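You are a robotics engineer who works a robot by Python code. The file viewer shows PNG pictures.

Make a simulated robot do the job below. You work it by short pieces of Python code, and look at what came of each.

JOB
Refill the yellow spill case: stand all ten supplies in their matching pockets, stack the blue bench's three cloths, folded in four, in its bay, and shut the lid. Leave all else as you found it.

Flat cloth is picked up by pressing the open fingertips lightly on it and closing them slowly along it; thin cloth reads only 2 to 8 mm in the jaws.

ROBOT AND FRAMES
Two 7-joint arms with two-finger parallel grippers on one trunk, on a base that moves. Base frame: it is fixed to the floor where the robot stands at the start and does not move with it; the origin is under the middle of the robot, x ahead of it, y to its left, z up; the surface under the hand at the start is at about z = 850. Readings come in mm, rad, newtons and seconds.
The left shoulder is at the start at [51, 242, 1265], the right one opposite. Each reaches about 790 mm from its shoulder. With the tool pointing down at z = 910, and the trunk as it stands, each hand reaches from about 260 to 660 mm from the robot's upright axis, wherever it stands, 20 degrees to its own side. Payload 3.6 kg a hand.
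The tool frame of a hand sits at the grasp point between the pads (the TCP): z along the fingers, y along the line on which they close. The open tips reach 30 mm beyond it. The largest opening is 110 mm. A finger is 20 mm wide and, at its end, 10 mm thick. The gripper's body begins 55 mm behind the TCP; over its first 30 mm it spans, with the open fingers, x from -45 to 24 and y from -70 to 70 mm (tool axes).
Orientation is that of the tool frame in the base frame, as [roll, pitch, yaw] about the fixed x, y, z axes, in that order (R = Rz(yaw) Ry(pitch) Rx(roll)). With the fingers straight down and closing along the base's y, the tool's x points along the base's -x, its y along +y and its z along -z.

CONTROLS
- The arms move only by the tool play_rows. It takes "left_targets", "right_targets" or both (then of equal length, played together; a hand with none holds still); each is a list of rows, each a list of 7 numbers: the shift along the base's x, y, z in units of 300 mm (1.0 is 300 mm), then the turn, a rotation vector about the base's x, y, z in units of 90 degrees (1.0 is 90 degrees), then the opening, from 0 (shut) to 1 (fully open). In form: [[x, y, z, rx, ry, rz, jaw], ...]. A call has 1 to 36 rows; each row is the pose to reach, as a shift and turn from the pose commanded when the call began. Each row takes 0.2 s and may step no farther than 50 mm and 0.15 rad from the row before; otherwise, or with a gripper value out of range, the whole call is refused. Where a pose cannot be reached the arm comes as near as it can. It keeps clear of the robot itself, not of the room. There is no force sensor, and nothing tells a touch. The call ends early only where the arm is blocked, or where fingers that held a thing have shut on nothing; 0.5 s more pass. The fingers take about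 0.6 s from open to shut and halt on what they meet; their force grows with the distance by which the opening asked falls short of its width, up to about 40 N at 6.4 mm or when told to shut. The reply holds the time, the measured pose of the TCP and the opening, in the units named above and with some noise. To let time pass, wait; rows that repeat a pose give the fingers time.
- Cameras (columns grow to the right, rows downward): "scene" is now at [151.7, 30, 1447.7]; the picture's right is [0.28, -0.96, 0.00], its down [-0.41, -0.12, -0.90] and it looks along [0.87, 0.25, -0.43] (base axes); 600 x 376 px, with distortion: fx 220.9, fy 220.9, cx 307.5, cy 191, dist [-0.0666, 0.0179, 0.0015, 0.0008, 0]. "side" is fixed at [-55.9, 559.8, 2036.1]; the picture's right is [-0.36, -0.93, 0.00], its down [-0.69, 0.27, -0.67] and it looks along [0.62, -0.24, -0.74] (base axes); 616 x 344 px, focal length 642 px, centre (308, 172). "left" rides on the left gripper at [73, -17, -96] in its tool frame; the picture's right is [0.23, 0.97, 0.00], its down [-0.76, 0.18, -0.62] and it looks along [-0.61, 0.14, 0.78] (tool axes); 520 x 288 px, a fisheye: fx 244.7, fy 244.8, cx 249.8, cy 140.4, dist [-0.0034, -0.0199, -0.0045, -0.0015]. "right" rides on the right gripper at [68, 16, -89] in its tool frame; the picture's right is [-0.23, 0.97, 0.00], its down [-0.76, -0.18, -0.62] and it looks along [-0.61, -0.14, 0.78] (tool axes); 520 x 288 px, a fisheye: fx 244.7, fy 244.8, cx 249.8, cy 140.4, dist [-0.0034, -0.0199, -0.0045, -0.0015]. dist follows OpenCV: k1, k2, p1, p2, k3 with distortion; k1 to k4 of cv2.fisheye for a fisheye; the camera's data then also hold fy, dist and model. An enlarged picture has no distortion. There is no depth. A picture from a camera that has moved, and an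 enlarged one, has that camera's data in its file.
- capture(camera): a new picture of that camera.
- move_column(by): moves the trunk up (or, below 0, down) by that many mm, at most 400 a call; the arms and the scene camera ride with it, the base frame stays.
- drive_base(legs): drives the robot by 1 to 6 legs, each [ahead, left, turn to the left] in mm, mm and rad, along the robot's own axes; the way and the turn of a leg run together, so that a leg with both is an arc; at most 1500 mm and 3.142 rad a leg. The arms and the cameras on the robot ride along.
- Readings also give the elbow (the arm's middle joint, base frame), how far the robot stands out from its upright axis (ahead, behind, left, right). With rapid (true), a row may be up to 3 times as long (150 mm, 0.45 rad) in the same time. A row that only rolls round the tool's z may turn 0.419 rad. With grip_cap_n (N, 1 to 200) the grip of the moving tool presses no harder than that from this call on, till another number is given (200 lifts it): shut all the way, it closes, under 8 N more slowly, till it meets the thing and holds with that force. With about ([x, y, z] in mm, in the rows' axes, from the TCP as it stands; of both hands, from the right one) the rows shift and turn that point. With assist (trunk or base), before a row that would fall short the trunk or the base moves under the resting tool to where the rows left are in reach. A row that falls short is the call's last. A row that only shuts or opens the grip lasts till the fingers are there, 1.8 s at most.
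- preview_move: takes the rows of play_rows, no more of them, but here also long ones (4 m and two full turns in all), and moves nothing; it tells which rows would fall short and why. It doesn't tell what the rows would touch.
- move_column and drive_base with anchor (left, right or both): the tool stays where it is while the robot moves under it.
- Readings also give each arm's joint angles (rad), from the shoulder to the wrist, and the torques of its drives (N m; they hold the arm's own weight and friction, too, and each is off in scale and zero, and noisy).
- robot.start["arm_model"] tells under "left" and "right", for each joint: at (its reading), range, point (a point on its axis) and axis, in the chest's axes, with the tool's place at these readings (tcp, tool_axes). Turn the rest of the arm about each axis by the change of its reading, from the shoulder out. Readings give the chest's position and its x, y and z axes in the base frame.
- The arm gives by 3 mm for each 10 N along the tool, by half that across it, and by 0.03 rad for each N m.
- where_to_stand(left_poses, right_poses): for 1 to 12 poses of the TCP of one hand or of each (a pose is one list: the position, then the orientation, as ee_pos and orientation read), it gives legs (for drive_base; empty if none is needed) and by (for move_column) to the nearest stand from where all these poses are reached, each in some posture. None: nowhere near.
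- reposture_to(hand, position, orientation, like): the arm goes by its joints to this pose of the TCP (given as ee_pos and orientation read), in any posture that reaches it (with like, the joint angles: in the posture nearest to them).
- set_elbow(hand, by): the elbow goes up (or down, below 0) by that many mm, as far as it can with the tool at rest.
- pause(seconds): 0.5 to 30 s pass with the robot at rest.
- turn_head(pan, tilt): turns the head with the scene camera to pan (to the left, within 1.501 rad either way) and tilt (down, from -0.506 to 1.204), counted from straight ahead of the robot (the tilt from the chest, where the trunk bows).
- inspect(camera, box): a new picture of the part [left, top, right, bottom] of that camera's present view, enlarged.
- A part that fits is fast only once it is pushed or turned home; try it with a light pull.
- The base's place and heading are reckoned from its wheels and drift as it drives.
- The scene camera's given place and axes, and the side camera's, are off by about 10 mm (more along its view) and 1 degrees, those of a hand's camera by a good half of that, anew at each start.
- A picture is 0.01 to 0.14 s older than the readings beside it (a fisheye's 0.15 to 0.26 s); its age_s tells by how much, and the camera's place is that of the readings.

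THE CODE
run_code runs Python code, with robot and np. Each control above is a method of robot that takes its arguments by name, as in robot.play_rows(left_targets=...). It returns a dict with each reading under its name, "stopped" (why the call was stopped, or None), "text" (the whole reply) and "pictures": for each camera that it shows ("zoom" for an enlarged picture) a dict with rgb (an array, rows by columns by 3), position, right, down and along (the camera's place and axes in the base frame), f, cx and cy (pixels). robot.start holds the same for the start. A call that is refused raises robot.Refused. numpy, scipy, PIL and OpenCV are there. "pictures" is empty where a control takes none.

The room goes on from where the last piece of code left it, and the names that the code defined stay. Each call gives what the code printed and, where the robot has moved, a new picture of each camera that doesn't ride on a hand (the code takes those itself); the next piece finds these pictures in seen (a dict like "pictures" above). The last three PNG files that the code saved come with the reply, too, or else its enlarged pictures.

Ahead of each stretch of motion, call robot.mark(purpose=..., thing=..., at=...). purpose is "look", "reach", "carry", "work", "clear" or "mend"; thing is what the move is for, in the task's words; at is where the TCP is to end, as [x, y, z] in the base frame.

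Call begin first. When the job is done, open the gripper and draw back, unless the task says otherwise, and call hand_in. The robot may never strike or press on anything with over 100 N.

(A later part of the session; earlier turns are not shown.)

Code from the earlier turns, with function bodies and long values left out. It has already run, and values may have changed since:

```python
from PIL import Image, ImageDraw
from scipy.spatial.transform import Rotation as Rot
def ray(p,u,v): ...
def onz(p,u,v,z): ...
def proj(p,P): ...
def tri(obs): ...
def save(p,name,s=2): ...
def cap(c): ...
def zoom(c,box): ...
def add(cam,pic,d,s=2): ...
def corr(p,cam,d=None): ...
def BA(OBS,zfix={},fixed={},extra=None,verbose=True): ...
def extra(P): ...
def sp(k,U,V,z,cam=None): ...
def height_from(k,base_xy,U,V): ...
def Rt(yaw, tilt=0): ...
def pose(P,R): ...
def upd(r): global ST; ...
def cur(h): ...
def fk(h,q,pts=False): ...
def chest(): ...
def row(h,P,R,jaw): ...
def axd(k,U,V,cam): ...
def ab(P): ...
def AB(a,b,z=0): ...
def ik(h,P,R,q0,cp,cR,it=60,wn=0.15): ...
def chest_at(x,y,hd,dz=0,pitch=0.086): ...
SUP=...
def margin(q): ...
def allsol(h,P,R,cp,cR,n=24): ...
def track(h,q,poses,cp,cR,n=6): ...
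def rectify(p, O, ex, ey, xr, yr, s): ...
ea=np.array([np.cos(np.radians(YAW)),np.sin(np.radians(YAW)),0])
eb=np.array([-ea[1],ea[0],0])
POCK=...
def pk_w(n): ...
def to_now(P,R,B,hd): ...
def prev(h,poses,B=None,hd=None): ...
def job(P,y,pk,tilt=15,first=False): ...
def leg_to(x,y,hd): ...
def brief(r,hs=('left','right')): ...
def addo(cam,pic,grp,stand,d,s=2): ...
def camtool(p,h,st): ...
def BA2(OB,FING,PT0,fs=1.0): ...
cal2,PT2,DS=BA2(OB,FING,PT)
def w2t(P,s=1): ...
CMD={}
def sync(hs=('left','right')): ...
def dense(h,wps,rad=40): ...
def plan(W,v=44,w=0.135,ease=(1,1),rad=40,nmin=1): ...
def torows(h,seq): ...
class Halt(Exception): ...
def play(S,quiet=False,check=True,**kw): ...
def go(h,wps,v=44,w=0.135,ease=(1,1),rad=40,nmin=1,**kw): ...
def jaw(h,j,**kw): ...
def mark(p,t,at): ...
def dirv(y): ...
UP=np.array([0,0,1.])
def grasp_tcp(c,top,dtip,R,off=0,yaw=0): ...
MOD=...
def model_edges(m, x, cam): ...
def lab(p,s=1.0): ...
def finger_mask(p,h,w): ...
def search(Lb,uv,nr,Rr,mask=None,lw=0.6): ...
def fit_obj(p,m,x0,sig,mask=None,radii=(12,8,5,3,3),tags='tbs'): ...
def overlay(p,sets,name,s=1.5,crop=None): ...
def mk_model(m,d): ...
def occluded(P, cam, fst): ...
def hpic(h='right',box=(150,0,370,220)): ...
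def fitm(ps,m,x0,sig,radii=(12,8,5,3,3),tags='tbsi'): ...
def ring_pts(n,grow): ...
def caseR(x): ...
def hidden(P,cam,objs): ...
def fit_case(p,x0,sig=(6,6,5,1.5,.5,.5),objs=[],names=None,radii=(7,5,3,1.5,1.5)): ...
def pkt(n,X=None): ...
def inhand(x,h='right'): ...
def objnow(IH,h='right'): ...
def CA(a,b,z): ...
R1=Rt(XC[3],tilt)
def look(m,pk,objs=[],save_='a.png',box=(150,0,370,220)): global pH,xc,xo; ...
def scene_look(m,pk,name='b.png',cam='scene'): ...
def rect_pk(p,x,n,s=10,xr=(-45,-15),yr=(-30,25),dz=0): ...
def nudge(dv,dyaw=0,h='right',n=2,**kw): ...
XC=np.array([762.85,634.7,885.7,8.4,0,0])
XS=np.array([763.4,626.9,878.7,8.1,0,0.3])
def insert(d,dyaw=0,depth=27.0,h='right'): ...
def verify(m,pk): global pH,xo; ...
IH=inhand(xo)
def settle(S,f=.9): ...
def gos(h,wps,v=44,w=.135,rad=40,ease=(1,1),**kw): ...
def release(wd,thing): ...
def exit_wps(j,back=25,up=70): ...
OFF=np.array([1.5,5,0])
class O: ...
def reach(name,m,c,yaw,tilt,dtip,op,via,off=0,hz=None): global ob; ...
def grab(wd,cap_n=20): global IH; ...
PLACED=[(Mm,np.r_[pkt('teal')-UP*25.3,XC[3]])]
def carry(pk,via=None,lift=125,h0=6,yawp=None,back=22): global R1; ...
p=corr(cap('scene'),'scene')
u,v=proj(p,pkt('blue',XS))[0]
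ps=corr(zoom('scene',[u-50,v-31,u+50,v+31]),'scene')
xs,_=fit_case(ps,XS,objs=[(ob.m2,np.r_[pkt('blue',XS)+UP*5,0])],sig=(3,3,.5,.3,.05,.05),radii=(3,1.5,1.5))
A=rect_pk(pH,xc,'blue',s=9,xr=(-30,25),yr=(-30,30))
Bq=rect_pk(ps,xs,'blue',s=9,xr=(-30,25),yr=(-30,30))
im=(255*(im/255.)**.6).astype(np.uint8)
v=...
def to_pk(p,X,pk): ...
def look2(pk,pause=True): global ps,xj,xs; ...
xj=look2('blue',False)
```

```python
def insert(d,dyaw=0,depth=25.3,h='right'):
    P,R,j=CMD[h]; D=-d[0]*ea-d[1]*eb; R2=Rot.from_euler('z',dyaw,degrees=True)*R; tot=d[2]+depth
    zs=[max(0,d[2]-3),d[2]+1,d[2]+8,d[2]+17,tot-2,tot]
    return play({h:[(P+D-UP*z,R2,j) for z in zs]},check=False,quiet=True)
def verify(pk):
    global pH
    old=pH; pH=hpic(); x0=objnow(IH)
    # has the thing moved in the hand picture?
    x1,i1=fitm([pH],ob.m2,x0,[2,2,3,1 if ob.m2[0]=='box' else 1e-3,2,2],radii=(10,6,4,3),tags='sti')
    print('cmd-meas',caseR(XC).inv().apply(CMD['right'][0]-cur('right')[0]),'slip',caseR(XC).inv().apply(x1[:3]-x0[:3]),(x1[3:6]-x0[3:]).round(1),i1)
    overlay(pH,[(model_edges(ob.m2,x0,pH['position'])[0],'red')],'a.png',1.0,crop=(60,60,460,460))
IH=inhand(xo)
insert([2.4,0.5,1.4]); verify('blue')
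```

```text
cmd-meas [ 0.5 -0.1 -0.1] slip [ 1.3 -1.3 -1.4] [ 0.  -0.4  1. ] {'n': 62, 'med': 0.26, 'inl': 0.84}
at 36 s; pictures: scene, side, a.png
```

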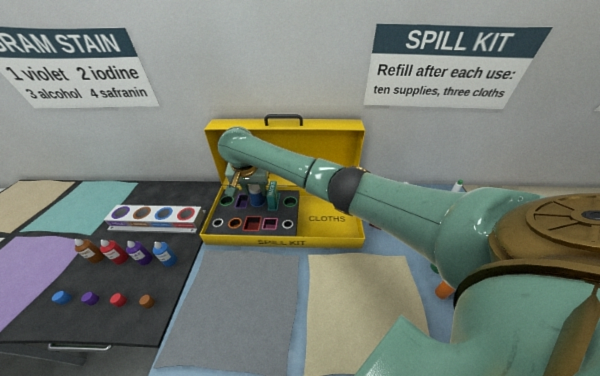

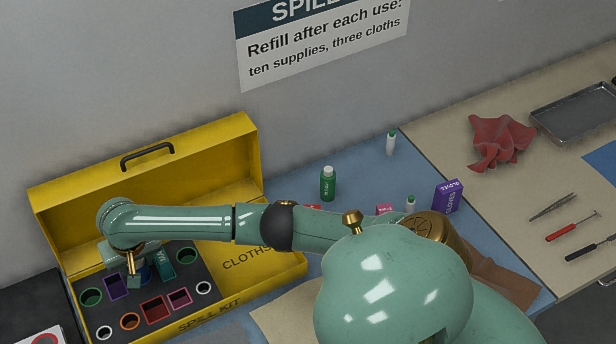

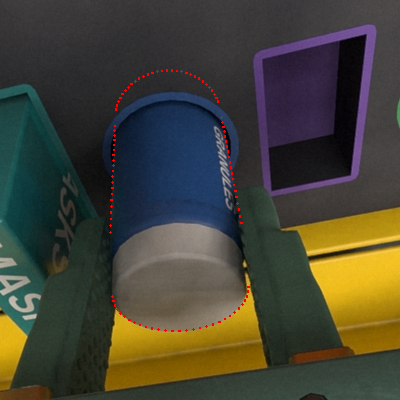

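```python
def placed(pk): PLACED.append((ob.m2,np.r_[pkt(pk)-UP*25.5,XC[3]]))
placed('blue')
def oldw(n):  # first measurement -> present told frame
    (x,y),top,yaw=SUP[n]; return w2t(np.array([x-3.6,y+2.7,850.]))+OFF+[0,1,0]
c=oldw('gloves'); print(c)
R=Rt(-86.5,15); G=grasp_tcp(c,846+86,22,R)
chain=[(w[0],w[1]) for w in exit_wps(.4)]+[(CA(-70,-380,1040),Rt(-25,15)),(G+UP*80,R),(G,R),(G+UP*120,R),(CA(-50,-390,1060),Rt(-23,15)),(pkt('purple')+UP*180-ea*25,Rt(8.4,15)),(pkt('purple')+UP*70,Rt(8.4,15))]
t=prev('right',chain); print(t)
if 'every row' in t:
    release(51,'granules jar')
    reach('gloves box',MOD['gloves'],c,-86.5,15,22,50,exit_wps(.46)+[(CA(-70,-380,1040),Rt(-25,15),.46)])
```

```text
[709.8 -70.3 850. ]
every row is in reach
t=41.9 stopped=None
 right [709.1, -66.2, 983.3] [3.14, 0.26, 1.632] w=51.7 q=[0.57, 2.19, -1.62, 1.83, 1.92, -0.73, 2.24] elb=[538.0, -21.0, 1403.0]
gloves box expected [709.8 -70.3] fit [713.6 -71.7 848.1 -86.9   0.3   0.5] {'n': 134, 'med': 0.19, 'inl': 0.9}
at 42 s; pictures: scene, side, a.png
```

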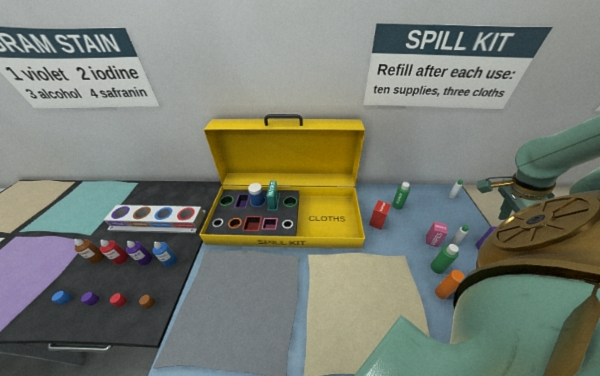

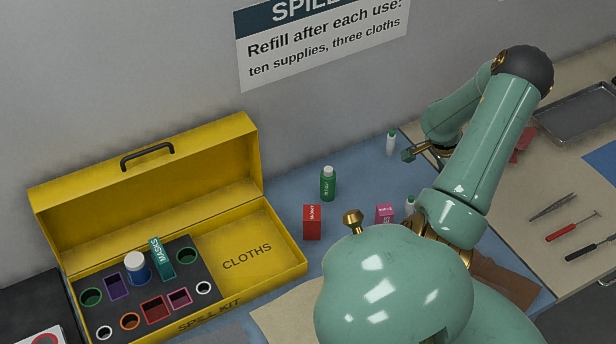

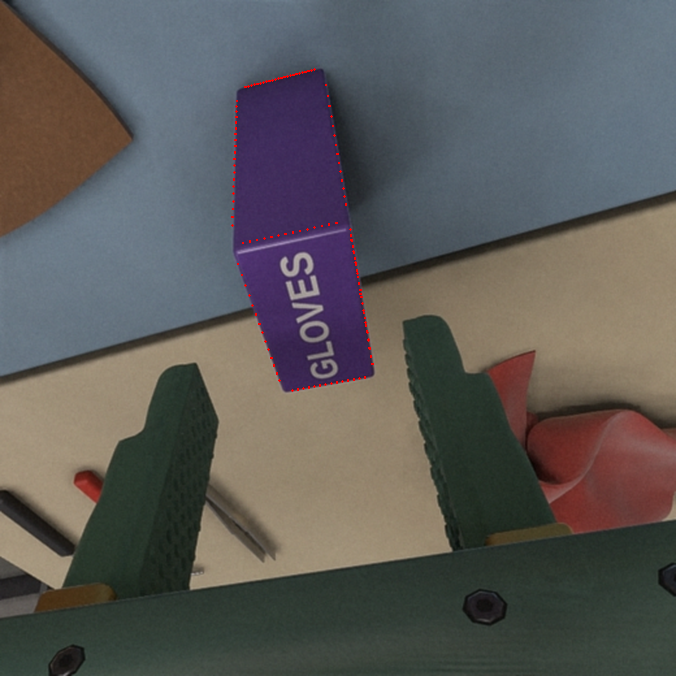

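```python
grab(42)
carry('purple',h0=8); xj=look2('purple')
```

```text
t=43.7 stopped=None
 right [712.9, -66.9, 941.1] [-3.14, 0.26, 1.623] w=28.9 q=[0.58, 2.07, -1.69, 1.76, 1.84, -0.67, 2.3] elb=[560.0, -21.0, 1372.0]
two-view [712.5 -71.3 848.7 -88.3  -0.5   1.4  -0.7  -0.2  -0.5] {'n': 217, 'med': 0.56, 'inl': 0.77}
held [712.3 -71.7 848.4 -88.3  -0.8   1.4] {'n': 99, 'med': 0.24, 'inl': 0.94}
lean fixed 1.4788436247250945
t=50.0 stopped=None
 right [747.8, 686.3, 986.5] [3.129, 0.285, -2.997] w=28.9 q=[1.28, 0.25, -0.99, 0.8, 1.29, -1.83, 1.75] elb=[600.0, 403.0, 1167.0]
obj pred [755.  687.6 893.6   7.3  -0.   -0. ] fit [754.8 687.5 893.9   8.5   0.    0.4] {'n': 98, 'med': 0.12, 'inl': 0.86}
case [763.64, 632.86, 887.98, 8.71, 0.09, 0.53] {'n': 59, 'med': 0.02, 'inl': 1.0}
obj-pocket (a,b,z) fit [-0.5  2.4  5.8] pred [-0.4  2.4  5.6] dyaw -0.23
joint [ 1.   1.8  3.7 -0.8  0.3 -0.3  0.6 -0.3  0. ] {'n': 290, 'med': 0.28, 'inl': 0.9} scene ring pts 259
at 51 s; pictures: scene, side, b.png, a.png
```

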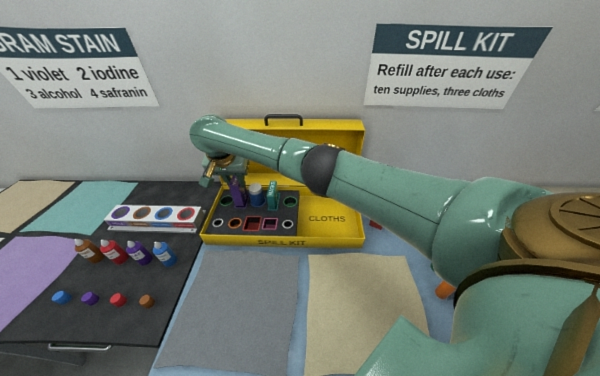

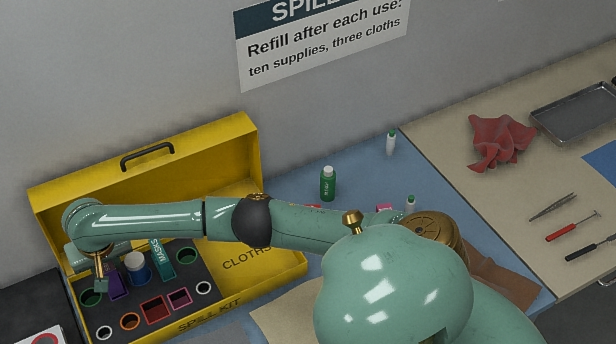

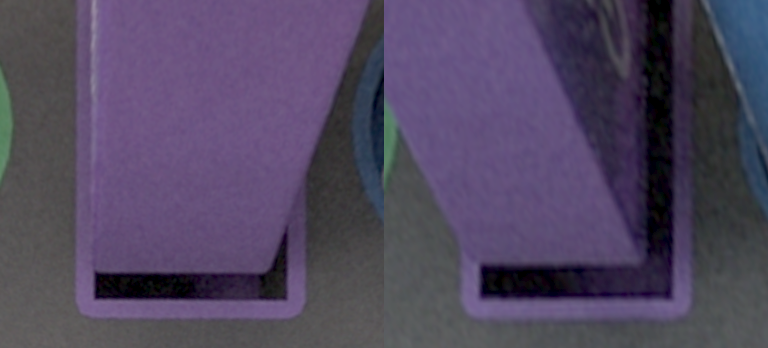

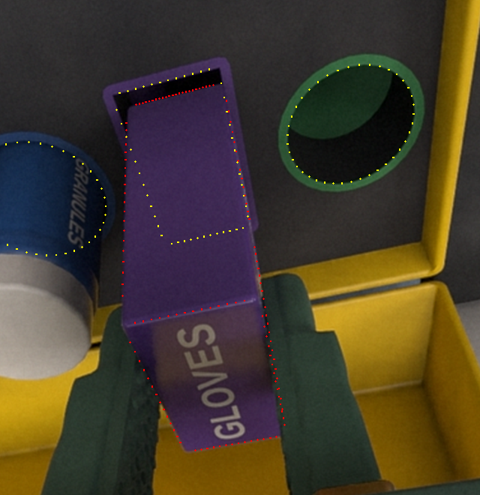

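```python
IH=inhand(xo)
insert([0.8,1.9,3.7],0.5,depth=26); verify('purple')
```

```text
cmd-meas [-0.1  0.1  0.4] slip [-0.4  0.2  0.2] [0.2 0.  0.2] {'n': 57, 'med': 0.13, 'inl': 0.86}
at 52 s; pictures: scene, side, a.png
```

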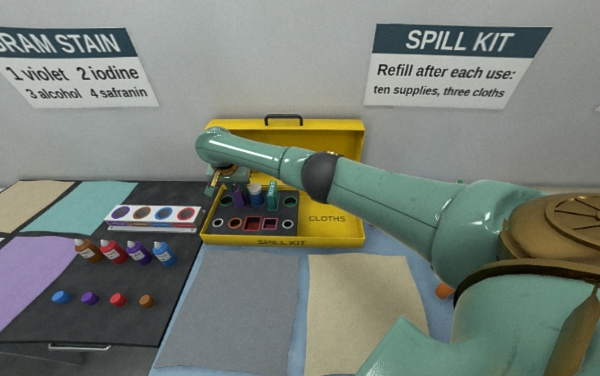

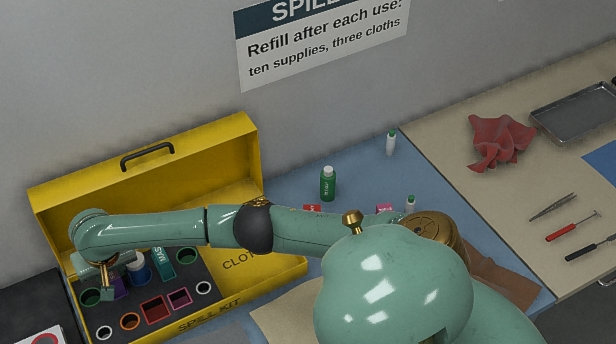

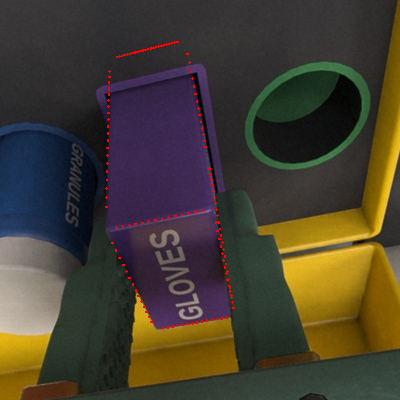

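```python
placed('purple'); release(35,'gloves box')
c=w2t(PT2['b1T'])+OFF
reach('bleach bottle',MOD['bleach'],c,5,15,38,56,exit_wps(.4,up=75)+[(CA(-50,-380,1040),Rt(7,15),.5)],hz=55)
```

```text
t=56.6 stopped=None
 right [845.1, 168.3, 990.7] [3.138, 0.26, -3.056] w=55.1 q=[0.64, 1.83, -1.08, 1.73, 1.76, -0.99, 1.13] elb=[604.0, 1.0, 1319.0]
bleach bottle expected [848.3 169. ] fit [849.3 168.9 851.9   5.    0.3   0.2] {'n': 100, 'med': 0.21, 'inl': 0.95}
at 57 s; pictures: scene, side, a.png
```

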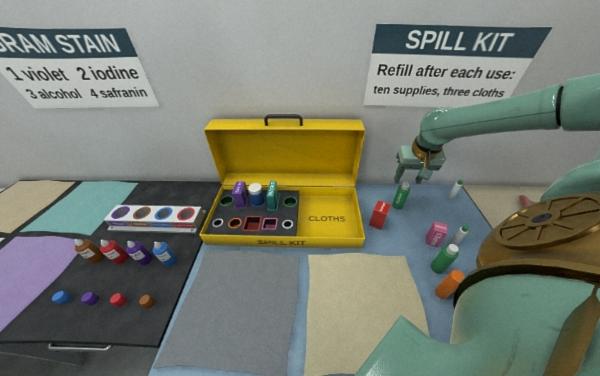

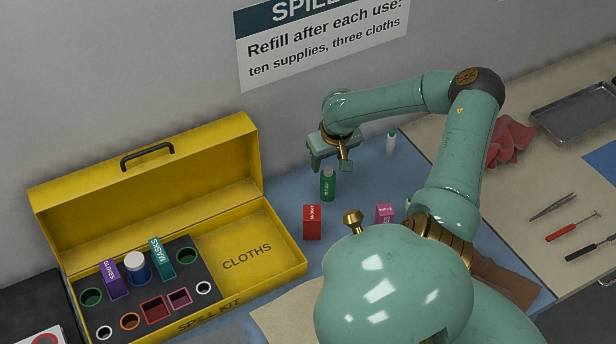

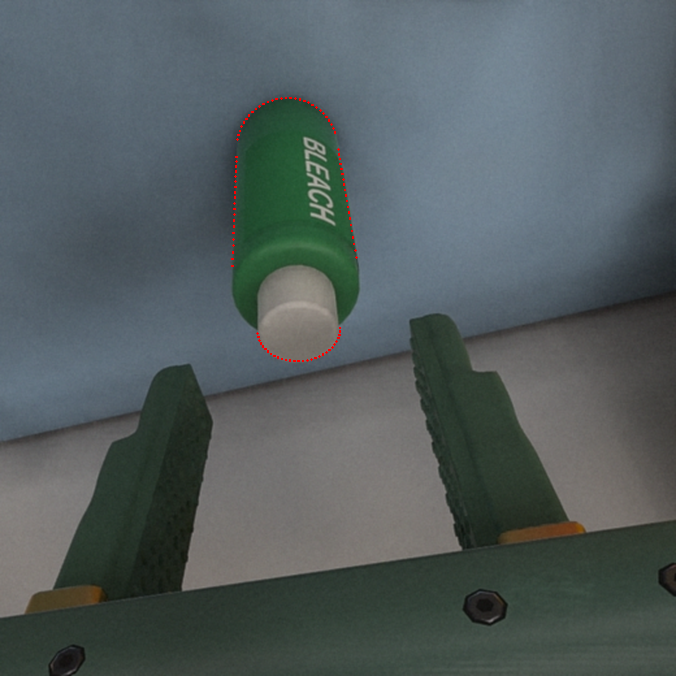

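```python
ob.off=-2; ob.dtip=40
grab(50)
carry('gR',h0=8,lift=110); xj=look2('gR')
```

```text
t=58.7 stopped=None
 right [844.1, 168.2, 937.9] [3.14, 0.26, -3.054] w=36.1 q=[0.59, 1.73, -1.14, 1.67, 1.64, -0.88, 1.15] elb=[617.0, 11.0, 1292.0]
two-view [850.1 168.9 849.8   5.    0.3   0.4   0.1  -0.1   1.2] {'n': 187, 'med': 0.3, 'inl': 0.9}
held [850.  168.9 849.7   5.   -0.    0.4] {'n': 92, 'med': 0.28, 'inl': 0.92}
t=62.1 stopped=None
 right [772.1, 529.2, 982.2] [-3.142, 0.267, -2.995] w=35.7 q=[0.97, 0.74, -0.81, 1.5, 1.5, -2.06, 1.92] elb=[653.0, 243.0, 1126.0]
obj pred [778.7 530.  893.9   8.4  -0.1   0. ] fit [778.2 529.5 894.3   8.4  -0.2   0. ] {'n': 86, 'med': 0.24, 'inl': 0.91}
case [762.68, 633.35, 884.94, 8.2, -0.22, 0.77] {'n': 49, 'med': 0.24, 'inl': 0.94}
obj-pocket (a,b,z) fit [0.4 0.9 9. ] pred [1.  1.4 8.5] dyaw 0.16
joint [ 1.2  0.7  8.   0.2 -0.5 -1.   0.2  0.   0. ] {'n': 267, 'med': 0.15, 'inl': 0.9} scene ring pts 135
at 63 s; pictures: scene, side, b.png, a.png
```

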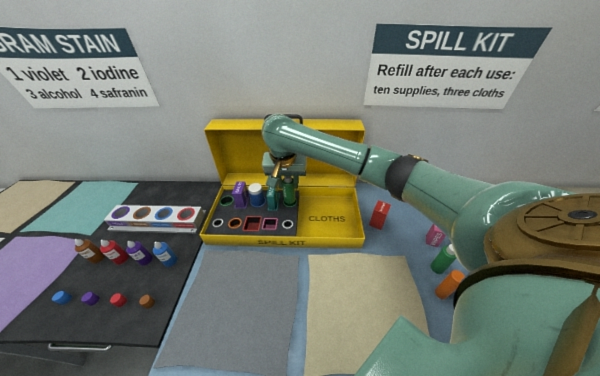

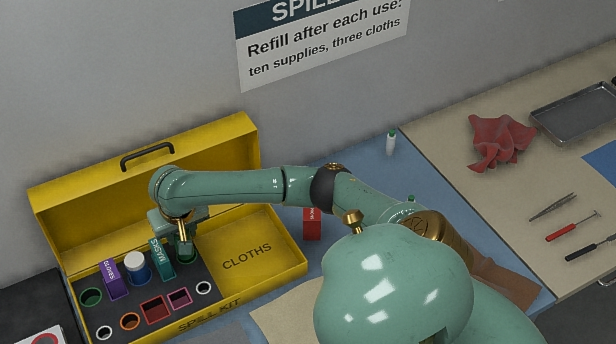

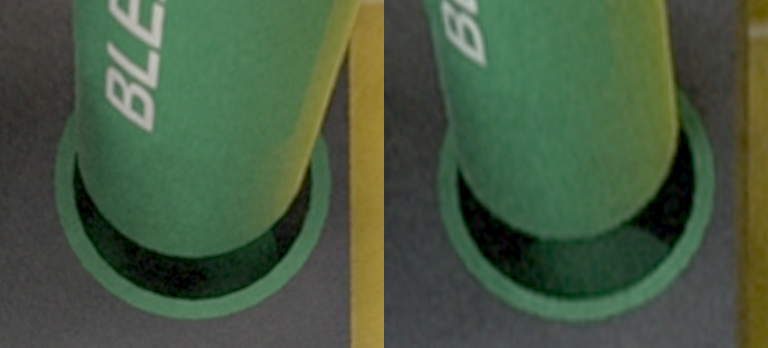

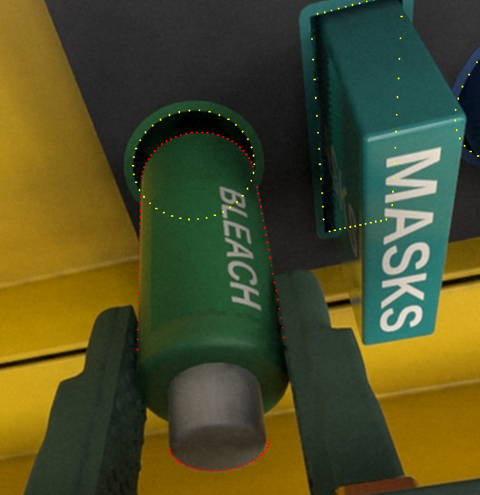

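```python
def seat(pk,d,dyaw,wd,depth=26):
    global IH,pH
    IH=inhand(xo); insert(d,dyaw,depth)
    pH=hpic(); x0=objnow(IH)
    x1,i1=fitm([pH],ob.m2,x0,[1,1,3,1 if ob.m2[0]=='box' else 1e-3,2,2],radii=(10,6,4,3),tags='sti')
    e=caseR(XC).inv().apply(CMD['right'][0]-cur('right')[0]); sl=caseR(XC).inv().apply(x1[:3]-x0[:3])
    print('cmd-meas',e,'slip',sl,(x1[3:6]-x0[3:]).round(1),i1)
    overlay(pH,[(model_edges(ob.m2,x0,pH['position'])[0],'red')],'c.png',1.0,crop=(60,60,460,460))
    if np.linalg.norm(e)>3 or np.linalg.norm(sl)>3.5 or i1['inl']<.5: raise Halt('check the seat')
    placed(pk); release(wd,ob.name)
seat('gR',[0.8,0.7,8.0],0,46)
c=w2t(PT2['w1T'])+OFF+[1,0,0]
reach('white bottle',MOD['white'],c,-8,18,32,42,exit_wps(.4,up=80)+[(CA(-50,-400,1020),Rt(2,16),.4),(CA(10,-580,1010),Rt(-6,18),.38)],off=-2,hz=50)
```

```text
cmd-meas [ 0.1 -0.   0.2] slip [-0.2  0.3  0.2] [ 0.   0.  -0.3] {'n': 57, 'med': 0.44, 'inl': 0.75}
t=69.2 stopped=None
 right [919.7, -32.9, 968.6] [3.142, 0.312, 3.005] w=42.9 q=[0.76, 1.75, -1.47, 1.02, 2.33, -0.82, 0.38] elb=[609.0, 1.0, 1288.0]
white bottle expected [926.3 -33.5] fit [928.9 -34.5 852.1  -8.    0.3   0.3] {'n': 100, 'med': 0.29, 'inl': 0.96}
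at 69 s; pictures: scene, side, c.png, a.png
```

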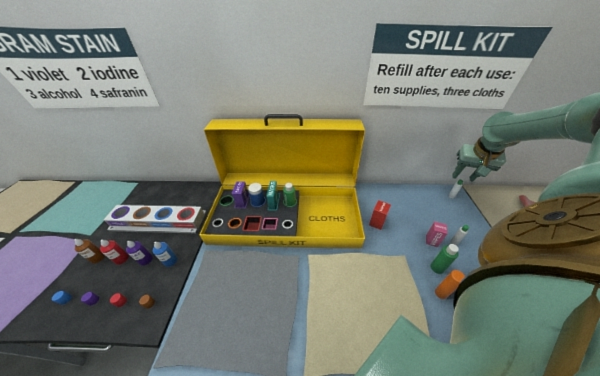

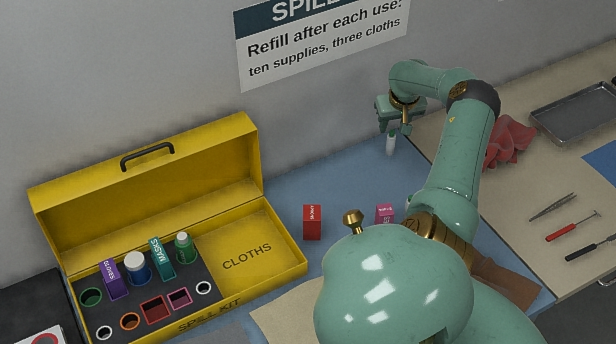

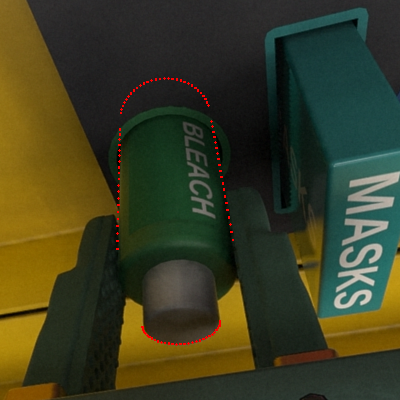

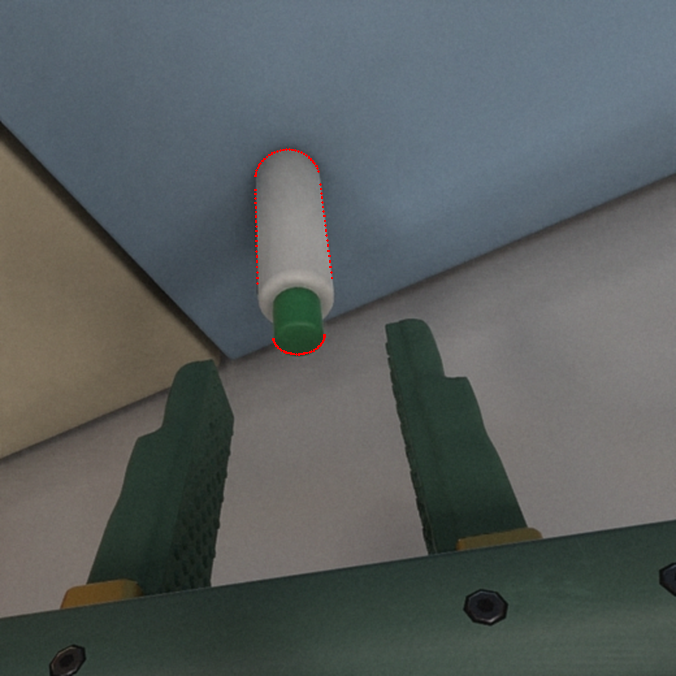

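```python
ob.dtip=34
grab(36)
carry('wR',h0=8,lift=105,via=[(CA(-10,-560,1025),Rt(-2,18),0),(CA(-80,-350,1022),Rt(5,18),0)],back=5); xj=look2('wR')
```

```text
t=71.0 stopped=None
 right [923.5, -33.2, 921.4] [-3.141, 0.314, 3.004] w=20.5 q=[0.74, 1.62, -1.57, 0.89, 2.45, -0.74, 0.26] elb=[623.0, 17.0, 1255.0]
two-view [928.8 -34.3 852.1  -8.    0.4   0.3  -0.1  -0.2   0.6] {'n': 181, 'med': 0.39, 'inl': 0.63}
held [929.3 -33.4 851.7  -8.    0.    0.5] {'n': 80, 'med': 0.18, 'inl': 0.97}
t=76.0 stopped=None
 right [681.3, 515.7, 963.4] [-3.138, 0.313, -2.995] w=20.5 q=[0.79, 0.73, -0.81, 1.85, 1.5, -2.25, 2.29] elb=[635.0, 223.0, 1092.0]
obj pred [686.9 516.8 893.8   8.2  -0.1   0.5] fit [686.3 516.1 893.9   8.2  -0.3   0.7] {'n': 81, 'med': 0.12, 'inl': 0.95}
case [762.88, 633.49, 883.01, 8.36, -0.06, 0.92] {'n': 104, 'med': 0.04, 'inl': 1.0}
obj-pocket (a,b,z) fit [0.  1.  9.3] pred [0.7 1.6 9.2] dyaw -0.13
joint [ 2.9  0.6  5.9 -0.1  0.2 -0.   0.3  0.   0. ] {'n': 241, 'med': 0.11, 'inl': 0.96} scene ring pts 114
at 77 s; pictures: scene, side, b.png, a.png
```

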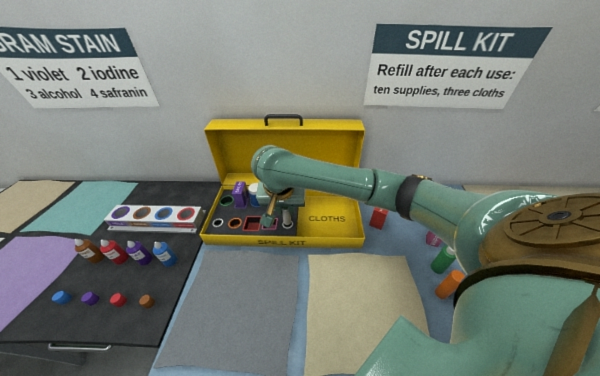

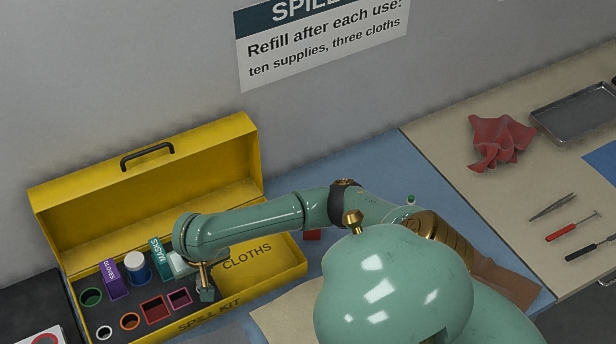

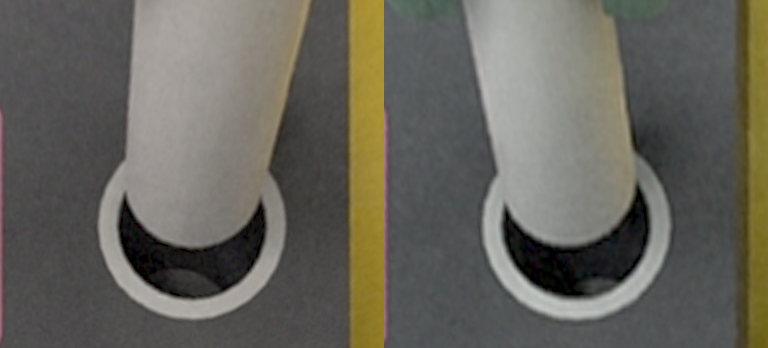

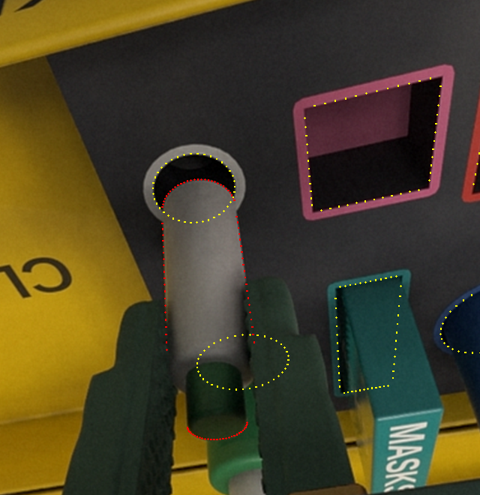

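```python
seat('wR',[2.3,0.6,5.9],0,34)
c=oldw('aprons')+[1,0,0]
reach('aprons box',MOD['aprons'],c,-21,15,26,60,[(CMD['right'][0]+UP*45-ea*4,CMD['right'][1],.31,15),(CA(-95,-170,1005),Rt(2,17),.45)])
```

```text
cmd-meas [-0.1 -0.1 -0.5] slip [ 0.3  0.3 -0.2] [-0.   0.4  0.5] {'n': 47, 'med': 0.34, 'inl': 0.72}
t=81.3 stopped=None
 right [759.0, 246.3, 970.0] [-3.138, 0.265, 2.772] w=58.5 q=[0.29, 1.7, -0.7, 2.05, 1.54, -1.34, 2.22] elb=[628.0, 25.0, 1292.0]
aprons box expected [763.  244.8] fit [762.7 242.3 849.4 -21.8  -0.1   0.5] {'n': 134, 'med': 0.21, 'inl': 0.95}
at 81 s; pictures: scene, side, c.png, a.png
```

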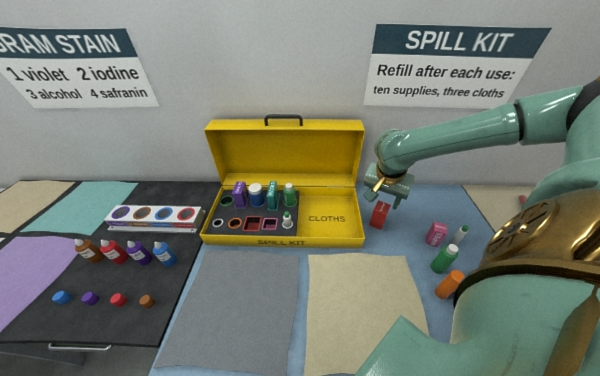

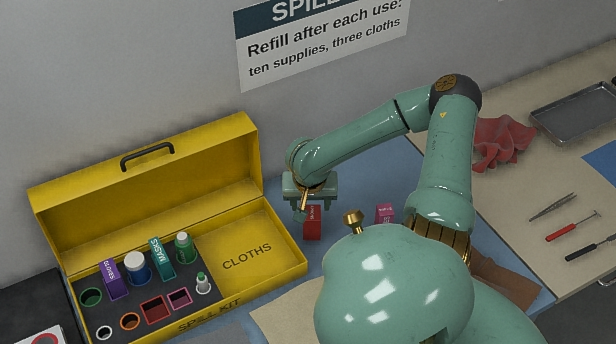

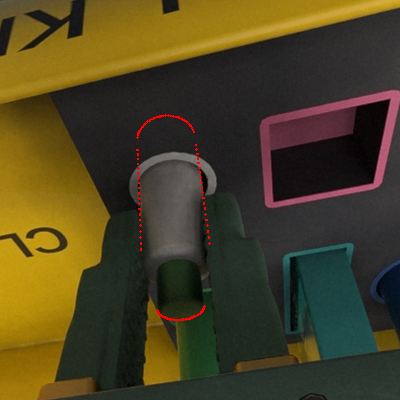

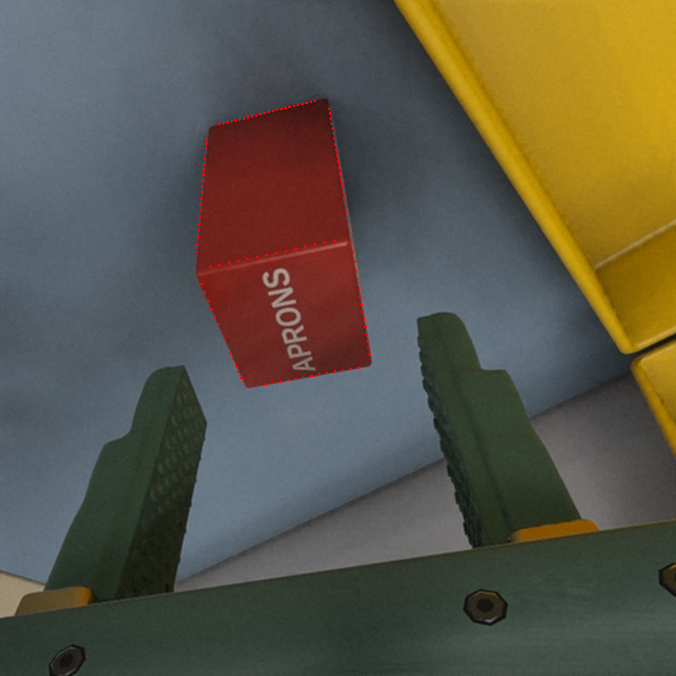

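```python
grab(52)
carry('red',h0=8,lift=112,via=[(CA(-85,-230,1036),Rt(-3,15),0)],back=3); xj=look2('red')
```

```text
t=84.0 stopped=None
 right [759.3, 244.5, 926.2] [3.14, 0.26, 2.763] w=38.8 q=[0.25, 1.61, -0.73, 1.99, 1.42, -1.29, 2.23] elb=[632.0, 29.0, 1261.0]
two-view [761.3 243.7 853.5 -22.6   0.3   0.9  -0.7  -0.1  -2. ] {'n': 217, 'med': 0.71, 'inl': 0.58}
held [761.9 243.9 852.6 -21.7  -0.1   2. ] {'n': 98, 'med': 0.57, 'inl': 0.66}
lean fixed 1.9411163112471403
t=88.2 stopped=None
 right [665.5, 620.3, 967.8] [3.136, 0.298, -2.997] w=38.8 q=[1.02, 0.45, -0.95, 1.49, 1.44, -2.19, 2.25] elb=[618.0, 325.0, 1106.0]
obj pred [671.5 621.3 893.8   8.2   0.   -0.1] fit [670.4 622.4 894.4   7.5   0.4  -0.4] {'n': 107, 'med': 0.18, 'inl': 0.76}
case [763.21, 633.71, 884.65, 8.47, -0.05, 0.8] {'n': 161, 'med': 0.01, 'inl': 1.0}
obj-pocket (a,b,z) fit [-0.6  2.4  8.4] pred [0.3 1.3 7.8] dyaw -0.94
joint [ 2.5  1.   3.4 -1.1  0.3 -0.9  0.3 -0.  -0. ] {'n': 265, 'med': 0.25, 'inl': 0.88} scene ring pts 133
at 89 s; pictures: scene, side, b.png, a.png
```

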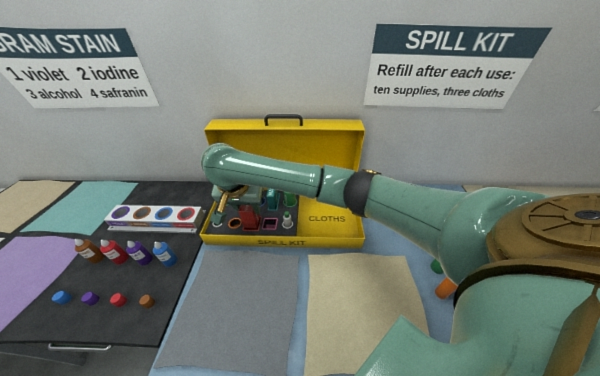

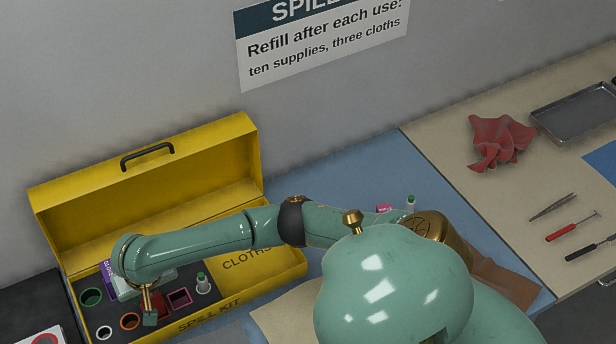

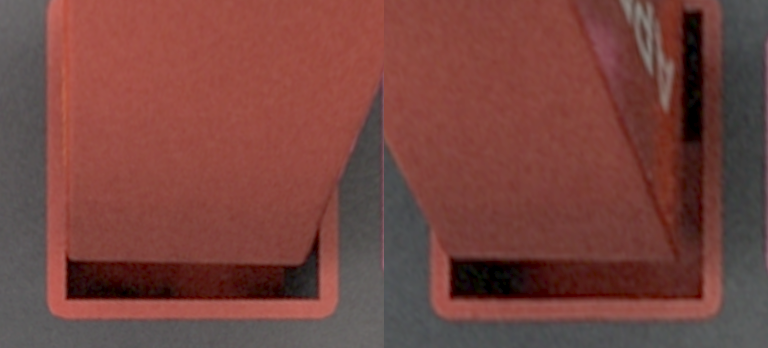

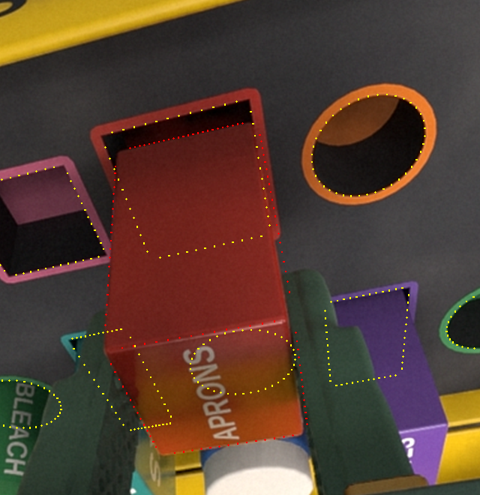

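```python
seat('red',[2.2,1.0,3.4],0.9,50)
c=oldw('wipes')+[1,-1,0]
reach('wipes box',MOD['wipes'],c,-12.5,15,22,54,[(CMD['right'][0]+UP*45-ea*4,CMD['right'][1],.45,15),(CA(-95,-80,1015),Rt(6,15),.47),(CA(-80,-380,1010),Rt(-6,15),.49)])
```

```text
cmd-meas [-0.3  0.3  0. ] slip [-0.2  0.2 -0.1] [0.3 0.6 0.9] {'n': 67, 'med': 0.32, 'inl': 0.82}
t=95.1 stopped=None
 right [711.1, 87.8, 964.1] [3.14, 0.265, 2.927] w=52.8 q=[0.6, 2.13, -1.48, 2.18, 1.2, -0.64, 1.79] elb=[551.0, -20.0, 1387.0]
wipes box expected [716.1  86.1] fit [717.9  84.9 848.1 -12.4   0.2  -0.2] {'n': 134, 'med': 0.2, 'inl': 0.95}
at 95 s; pictures: scene, side, c.png, a.png
```

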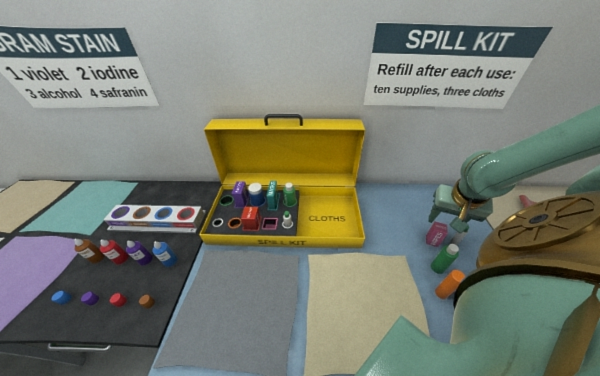

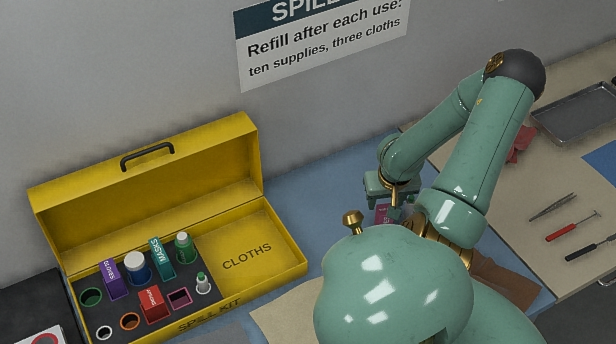

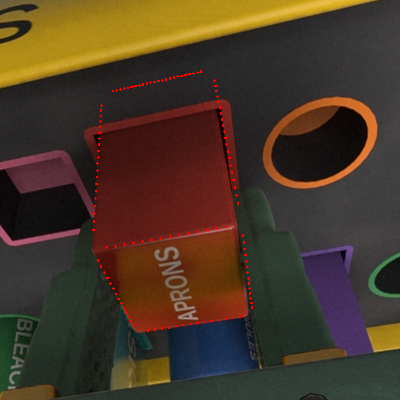

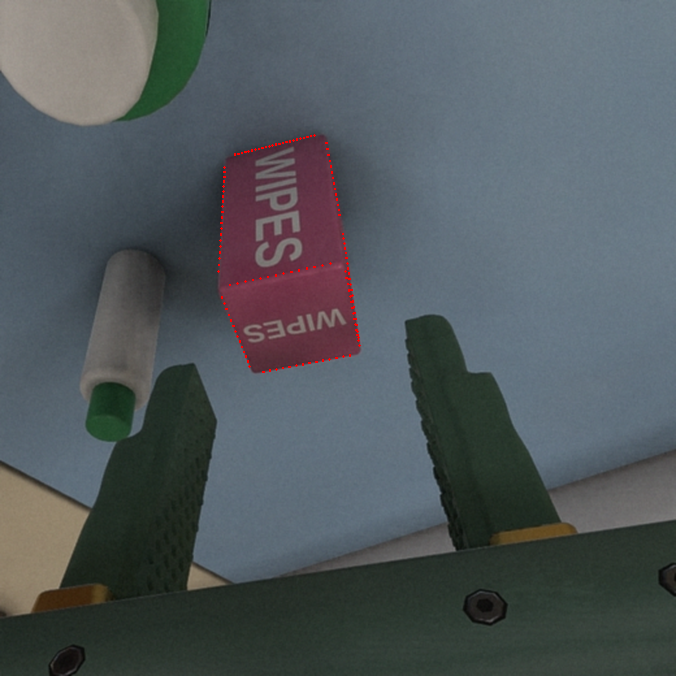

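```python
ob.dtip=18
grab(46)
def carry(pk,via=None,lift=125,h0=6,yawp=None,back=22,out=None):
    global R1
    R1=Rt(XC[3] if yawp is None else yawp,ob.tilt)
    Hv=pkt(pk)+UP*h0-R1.apply(IH[0]); G,R0,_=CMD['right']; yp=XC[3] if yawp is None else yawp
    mark('carry',ob.name,Hv-UP*(25+h0))
    zc=G[2]+lift
    via=via or [(CA(-50,-390,zc),Rt((ob.yaw+2*yp)/3,ob.tilt),0)]
    top=Hv.copy(); top[2]=max(Hv[2]+75,zc-15)
    out=-ea*15+eb*25 if out is None else out
    gos('right',[(G+UP*lift*.5,R0,0),(G+UP*lift+out,R0,0)]+via+[(top-ea*back-eb*10,R1,0,30),(Hv+UP*35,R1,0,12),(Hv,R1,0)])
carry('pink',h0=9,lift=112,via=[(CA(-90,-300,1038),Rt(2,15),0)],back=2,out=eb*25); xj=look2('pink')
```

```text
t=97.5 stopped=None
 right [712.7, 86.5, 926.1] [-3.142, 0.264, 2.923] w=32.7 q=[0.63, 2.01, -1.57, 2.11, 1.07, -0.63, 1.89] elb=[569.0, -20.0, 1357.0]
two-view [716.   85.8 852.2 -13.1   0.2  -0.3  -0.7  -0.2  -1.5] {'n': 224, 'med': 0.48, 'inl': 0.79}
held [717.3  85.8 851.5 -13.3  -0.8  -0.6] {'n': 102, 'med': 0.17, 'inl': 0.99}
t=101.7 stopped=None
 right [674.5, 568.8, 969.2] [3.14, 0.264, -2.999] w=32.7 q=[0.96, 0.61, -0.92, 1.67, 1.54, -2.22, 2.28] elb=[636.0, 276.0, 1105.0]
obj pred [679.1 569.6 894.5   7.5  -0.8  -0.6] fit [678.9 568.9 893.5   7.5  -0.7   1.7] {'n': 94, 'med': 0.16, 'inl': 0.9}
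case [762.91, 633.42, 883.47, 8.47, 0.1, 0.97] {'n': 52, 'med': 0.03, 'inl': 0.96}
obj-pocket (a,b,z) fit [0.3 1.6 8.6] pred [0.5 2.3 9.6] dyaw -0.94
joint [ 2.5  1.3  5.  -0.8 -0.5  0.8  0.1  0.2 -0. ] {'n': 253, 'med': 0.12, 'inl': 0.93} scene ring pts 104
at 102 s; pictures: scene, side, b.png, a.png
```

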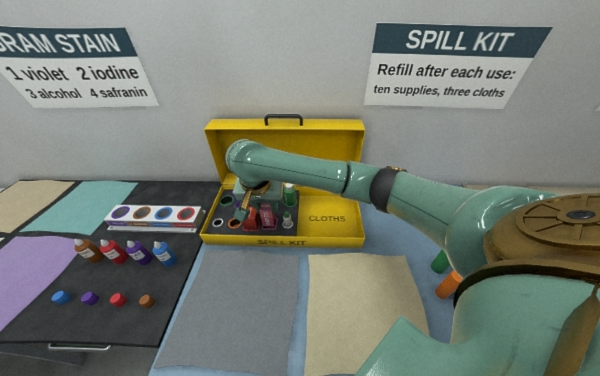

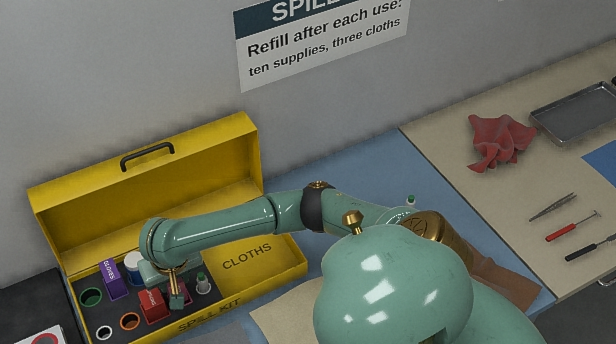

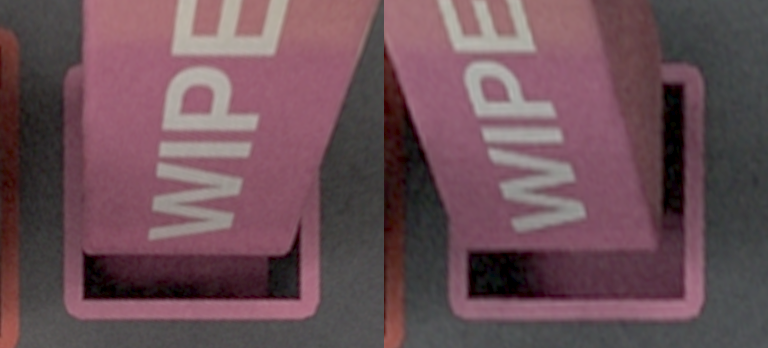

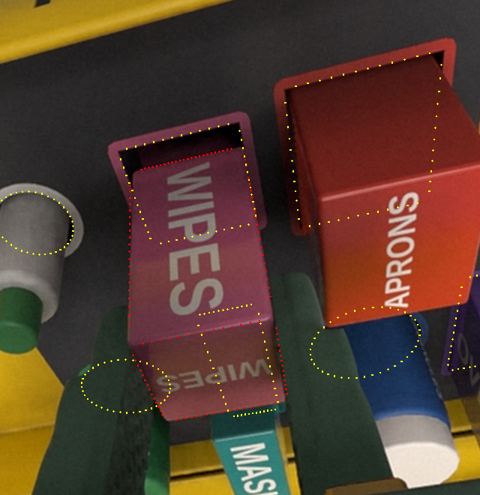

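```python
seat('pink',[2.4,1.3,5.0],0.7,38.5)
c=w2t(PT2['w2T'])+OFF+[1,0,0]
MOD['white']=('cyl',[(11.1,0,62),(7,63,75.5)])
reach('white bottle',MOD['white'],c,5,15,34,42,[(CMD['right'][0]+UP*45-ea*4,CMD['right'][1],.35,15),(CA(-93,-120,1015),Rt(7,15),.38),(CA(-70,-420,1015),Rt(5,15),.38)],off=-2,hz=50)
```

```text
cmd-meas [-0.6 -0.6 -0.1] slip [ 0.2  0.2 -0.2] [0.1 0.4 0.2] {'n': 49, 'med': 0.08, 'inl': 0.94}
t=108.4 stopped=None
 right [717.1, 19.3, 969.2] [-3.14, 0.263, -3.049] w=41.4 q=[0.66, 2.21, -1.68, 2.02, 1.55, -0.33, 0.85] elb=[525.0, -32.0, 1400.0]
white bottle expected [722.3  18.9] fit [723.8  16.1 848.6   5.    0.1   0. ] {'n': 100, 'med': 0.19, 'inl': 1.0}
at 108 s; pictures: scene, side, c.png, a.png
```

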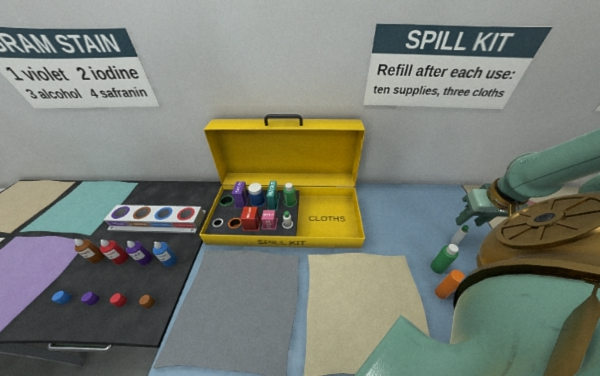

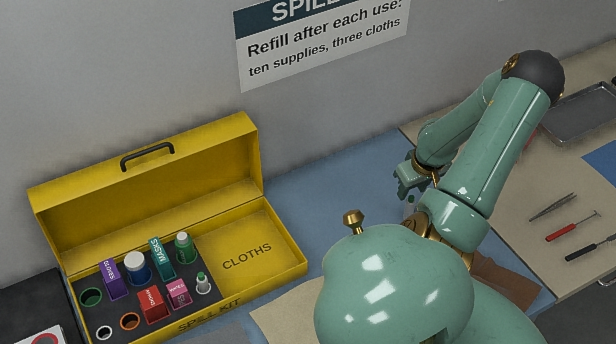

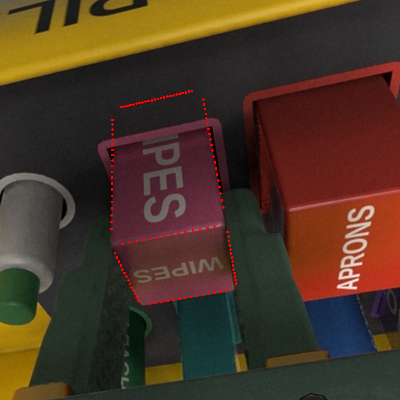

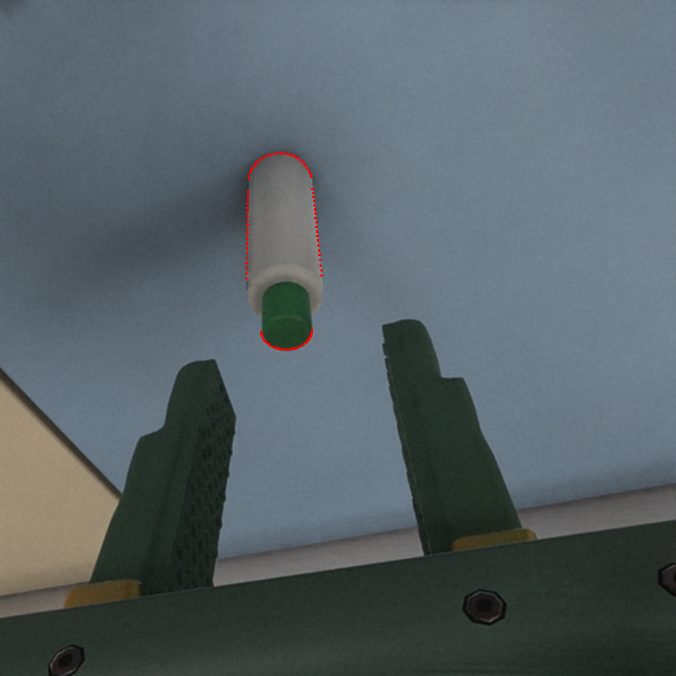

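```python
ob.dtip=31
grab(36)
carry('wL',h0=9,lift=112,via=[(CA(-60,-400,1036),Rt(6,15),0),(CA(-98,-100,1038),Rt(8,15),0)],back=2,out=eb*25+ea*10); xj=look2('wL')
```

```text
t=110.3 stopped=None
 right [718.5, 16.9, 922.4] [-3.138, 0.262, -3.056] w=20.5 q=[0.75, 2.08, -1.81, 1.94, 1.28, -0.31, 1.08] elb=[544.0, -38.0, 1362.0]
two-view [723.5  16.3 849.    5.    0.2   0.   -0.1  -0.2   0.2] {'n': 182, 'med': 0.26, 'inl': 0.83}
held [723.6  16.3 848.7   5.   -0.9   0.1] {'n': 82, 'med': 0.15, 'inl': 0.99}
t=116.3 stopped=None
 right [650.4, 726.7, 968.0] [-3.14, 0.26, -2.997] w=20.5 q=[1.24, 0.09, -1.04, 0.85, 1.3, -1.92, 1.98] elb=[561.0, 433.0, 1153.0]
obj pred [655.8 726.2 894.7   8.4  -0.8   0.2] fit [655.2 726.2 895.3   8.4  -0.4   0.5] {'n': 82, 'med': 0.15, 'inl': 0.91}
case [764.17, 633.13, 886.52, 8.43, -0.02, 0.4] {'n': 57, 'med': 0.01, 'inl': 1.0}
obj-pocket (a,b,z) fit [-1.2  2.   8.1] pred [-0.6  2.   7.6] dyaw -0.02
joint [ 0.6  1.7  5.5 -0.  -0.3  0.   0.2  0.   0. ] {'n': 236, 'med': 0.09, 'inl': 0.98} scene ring pts 97
at 117 s; pictures: scene, side, b.png, a.png
```

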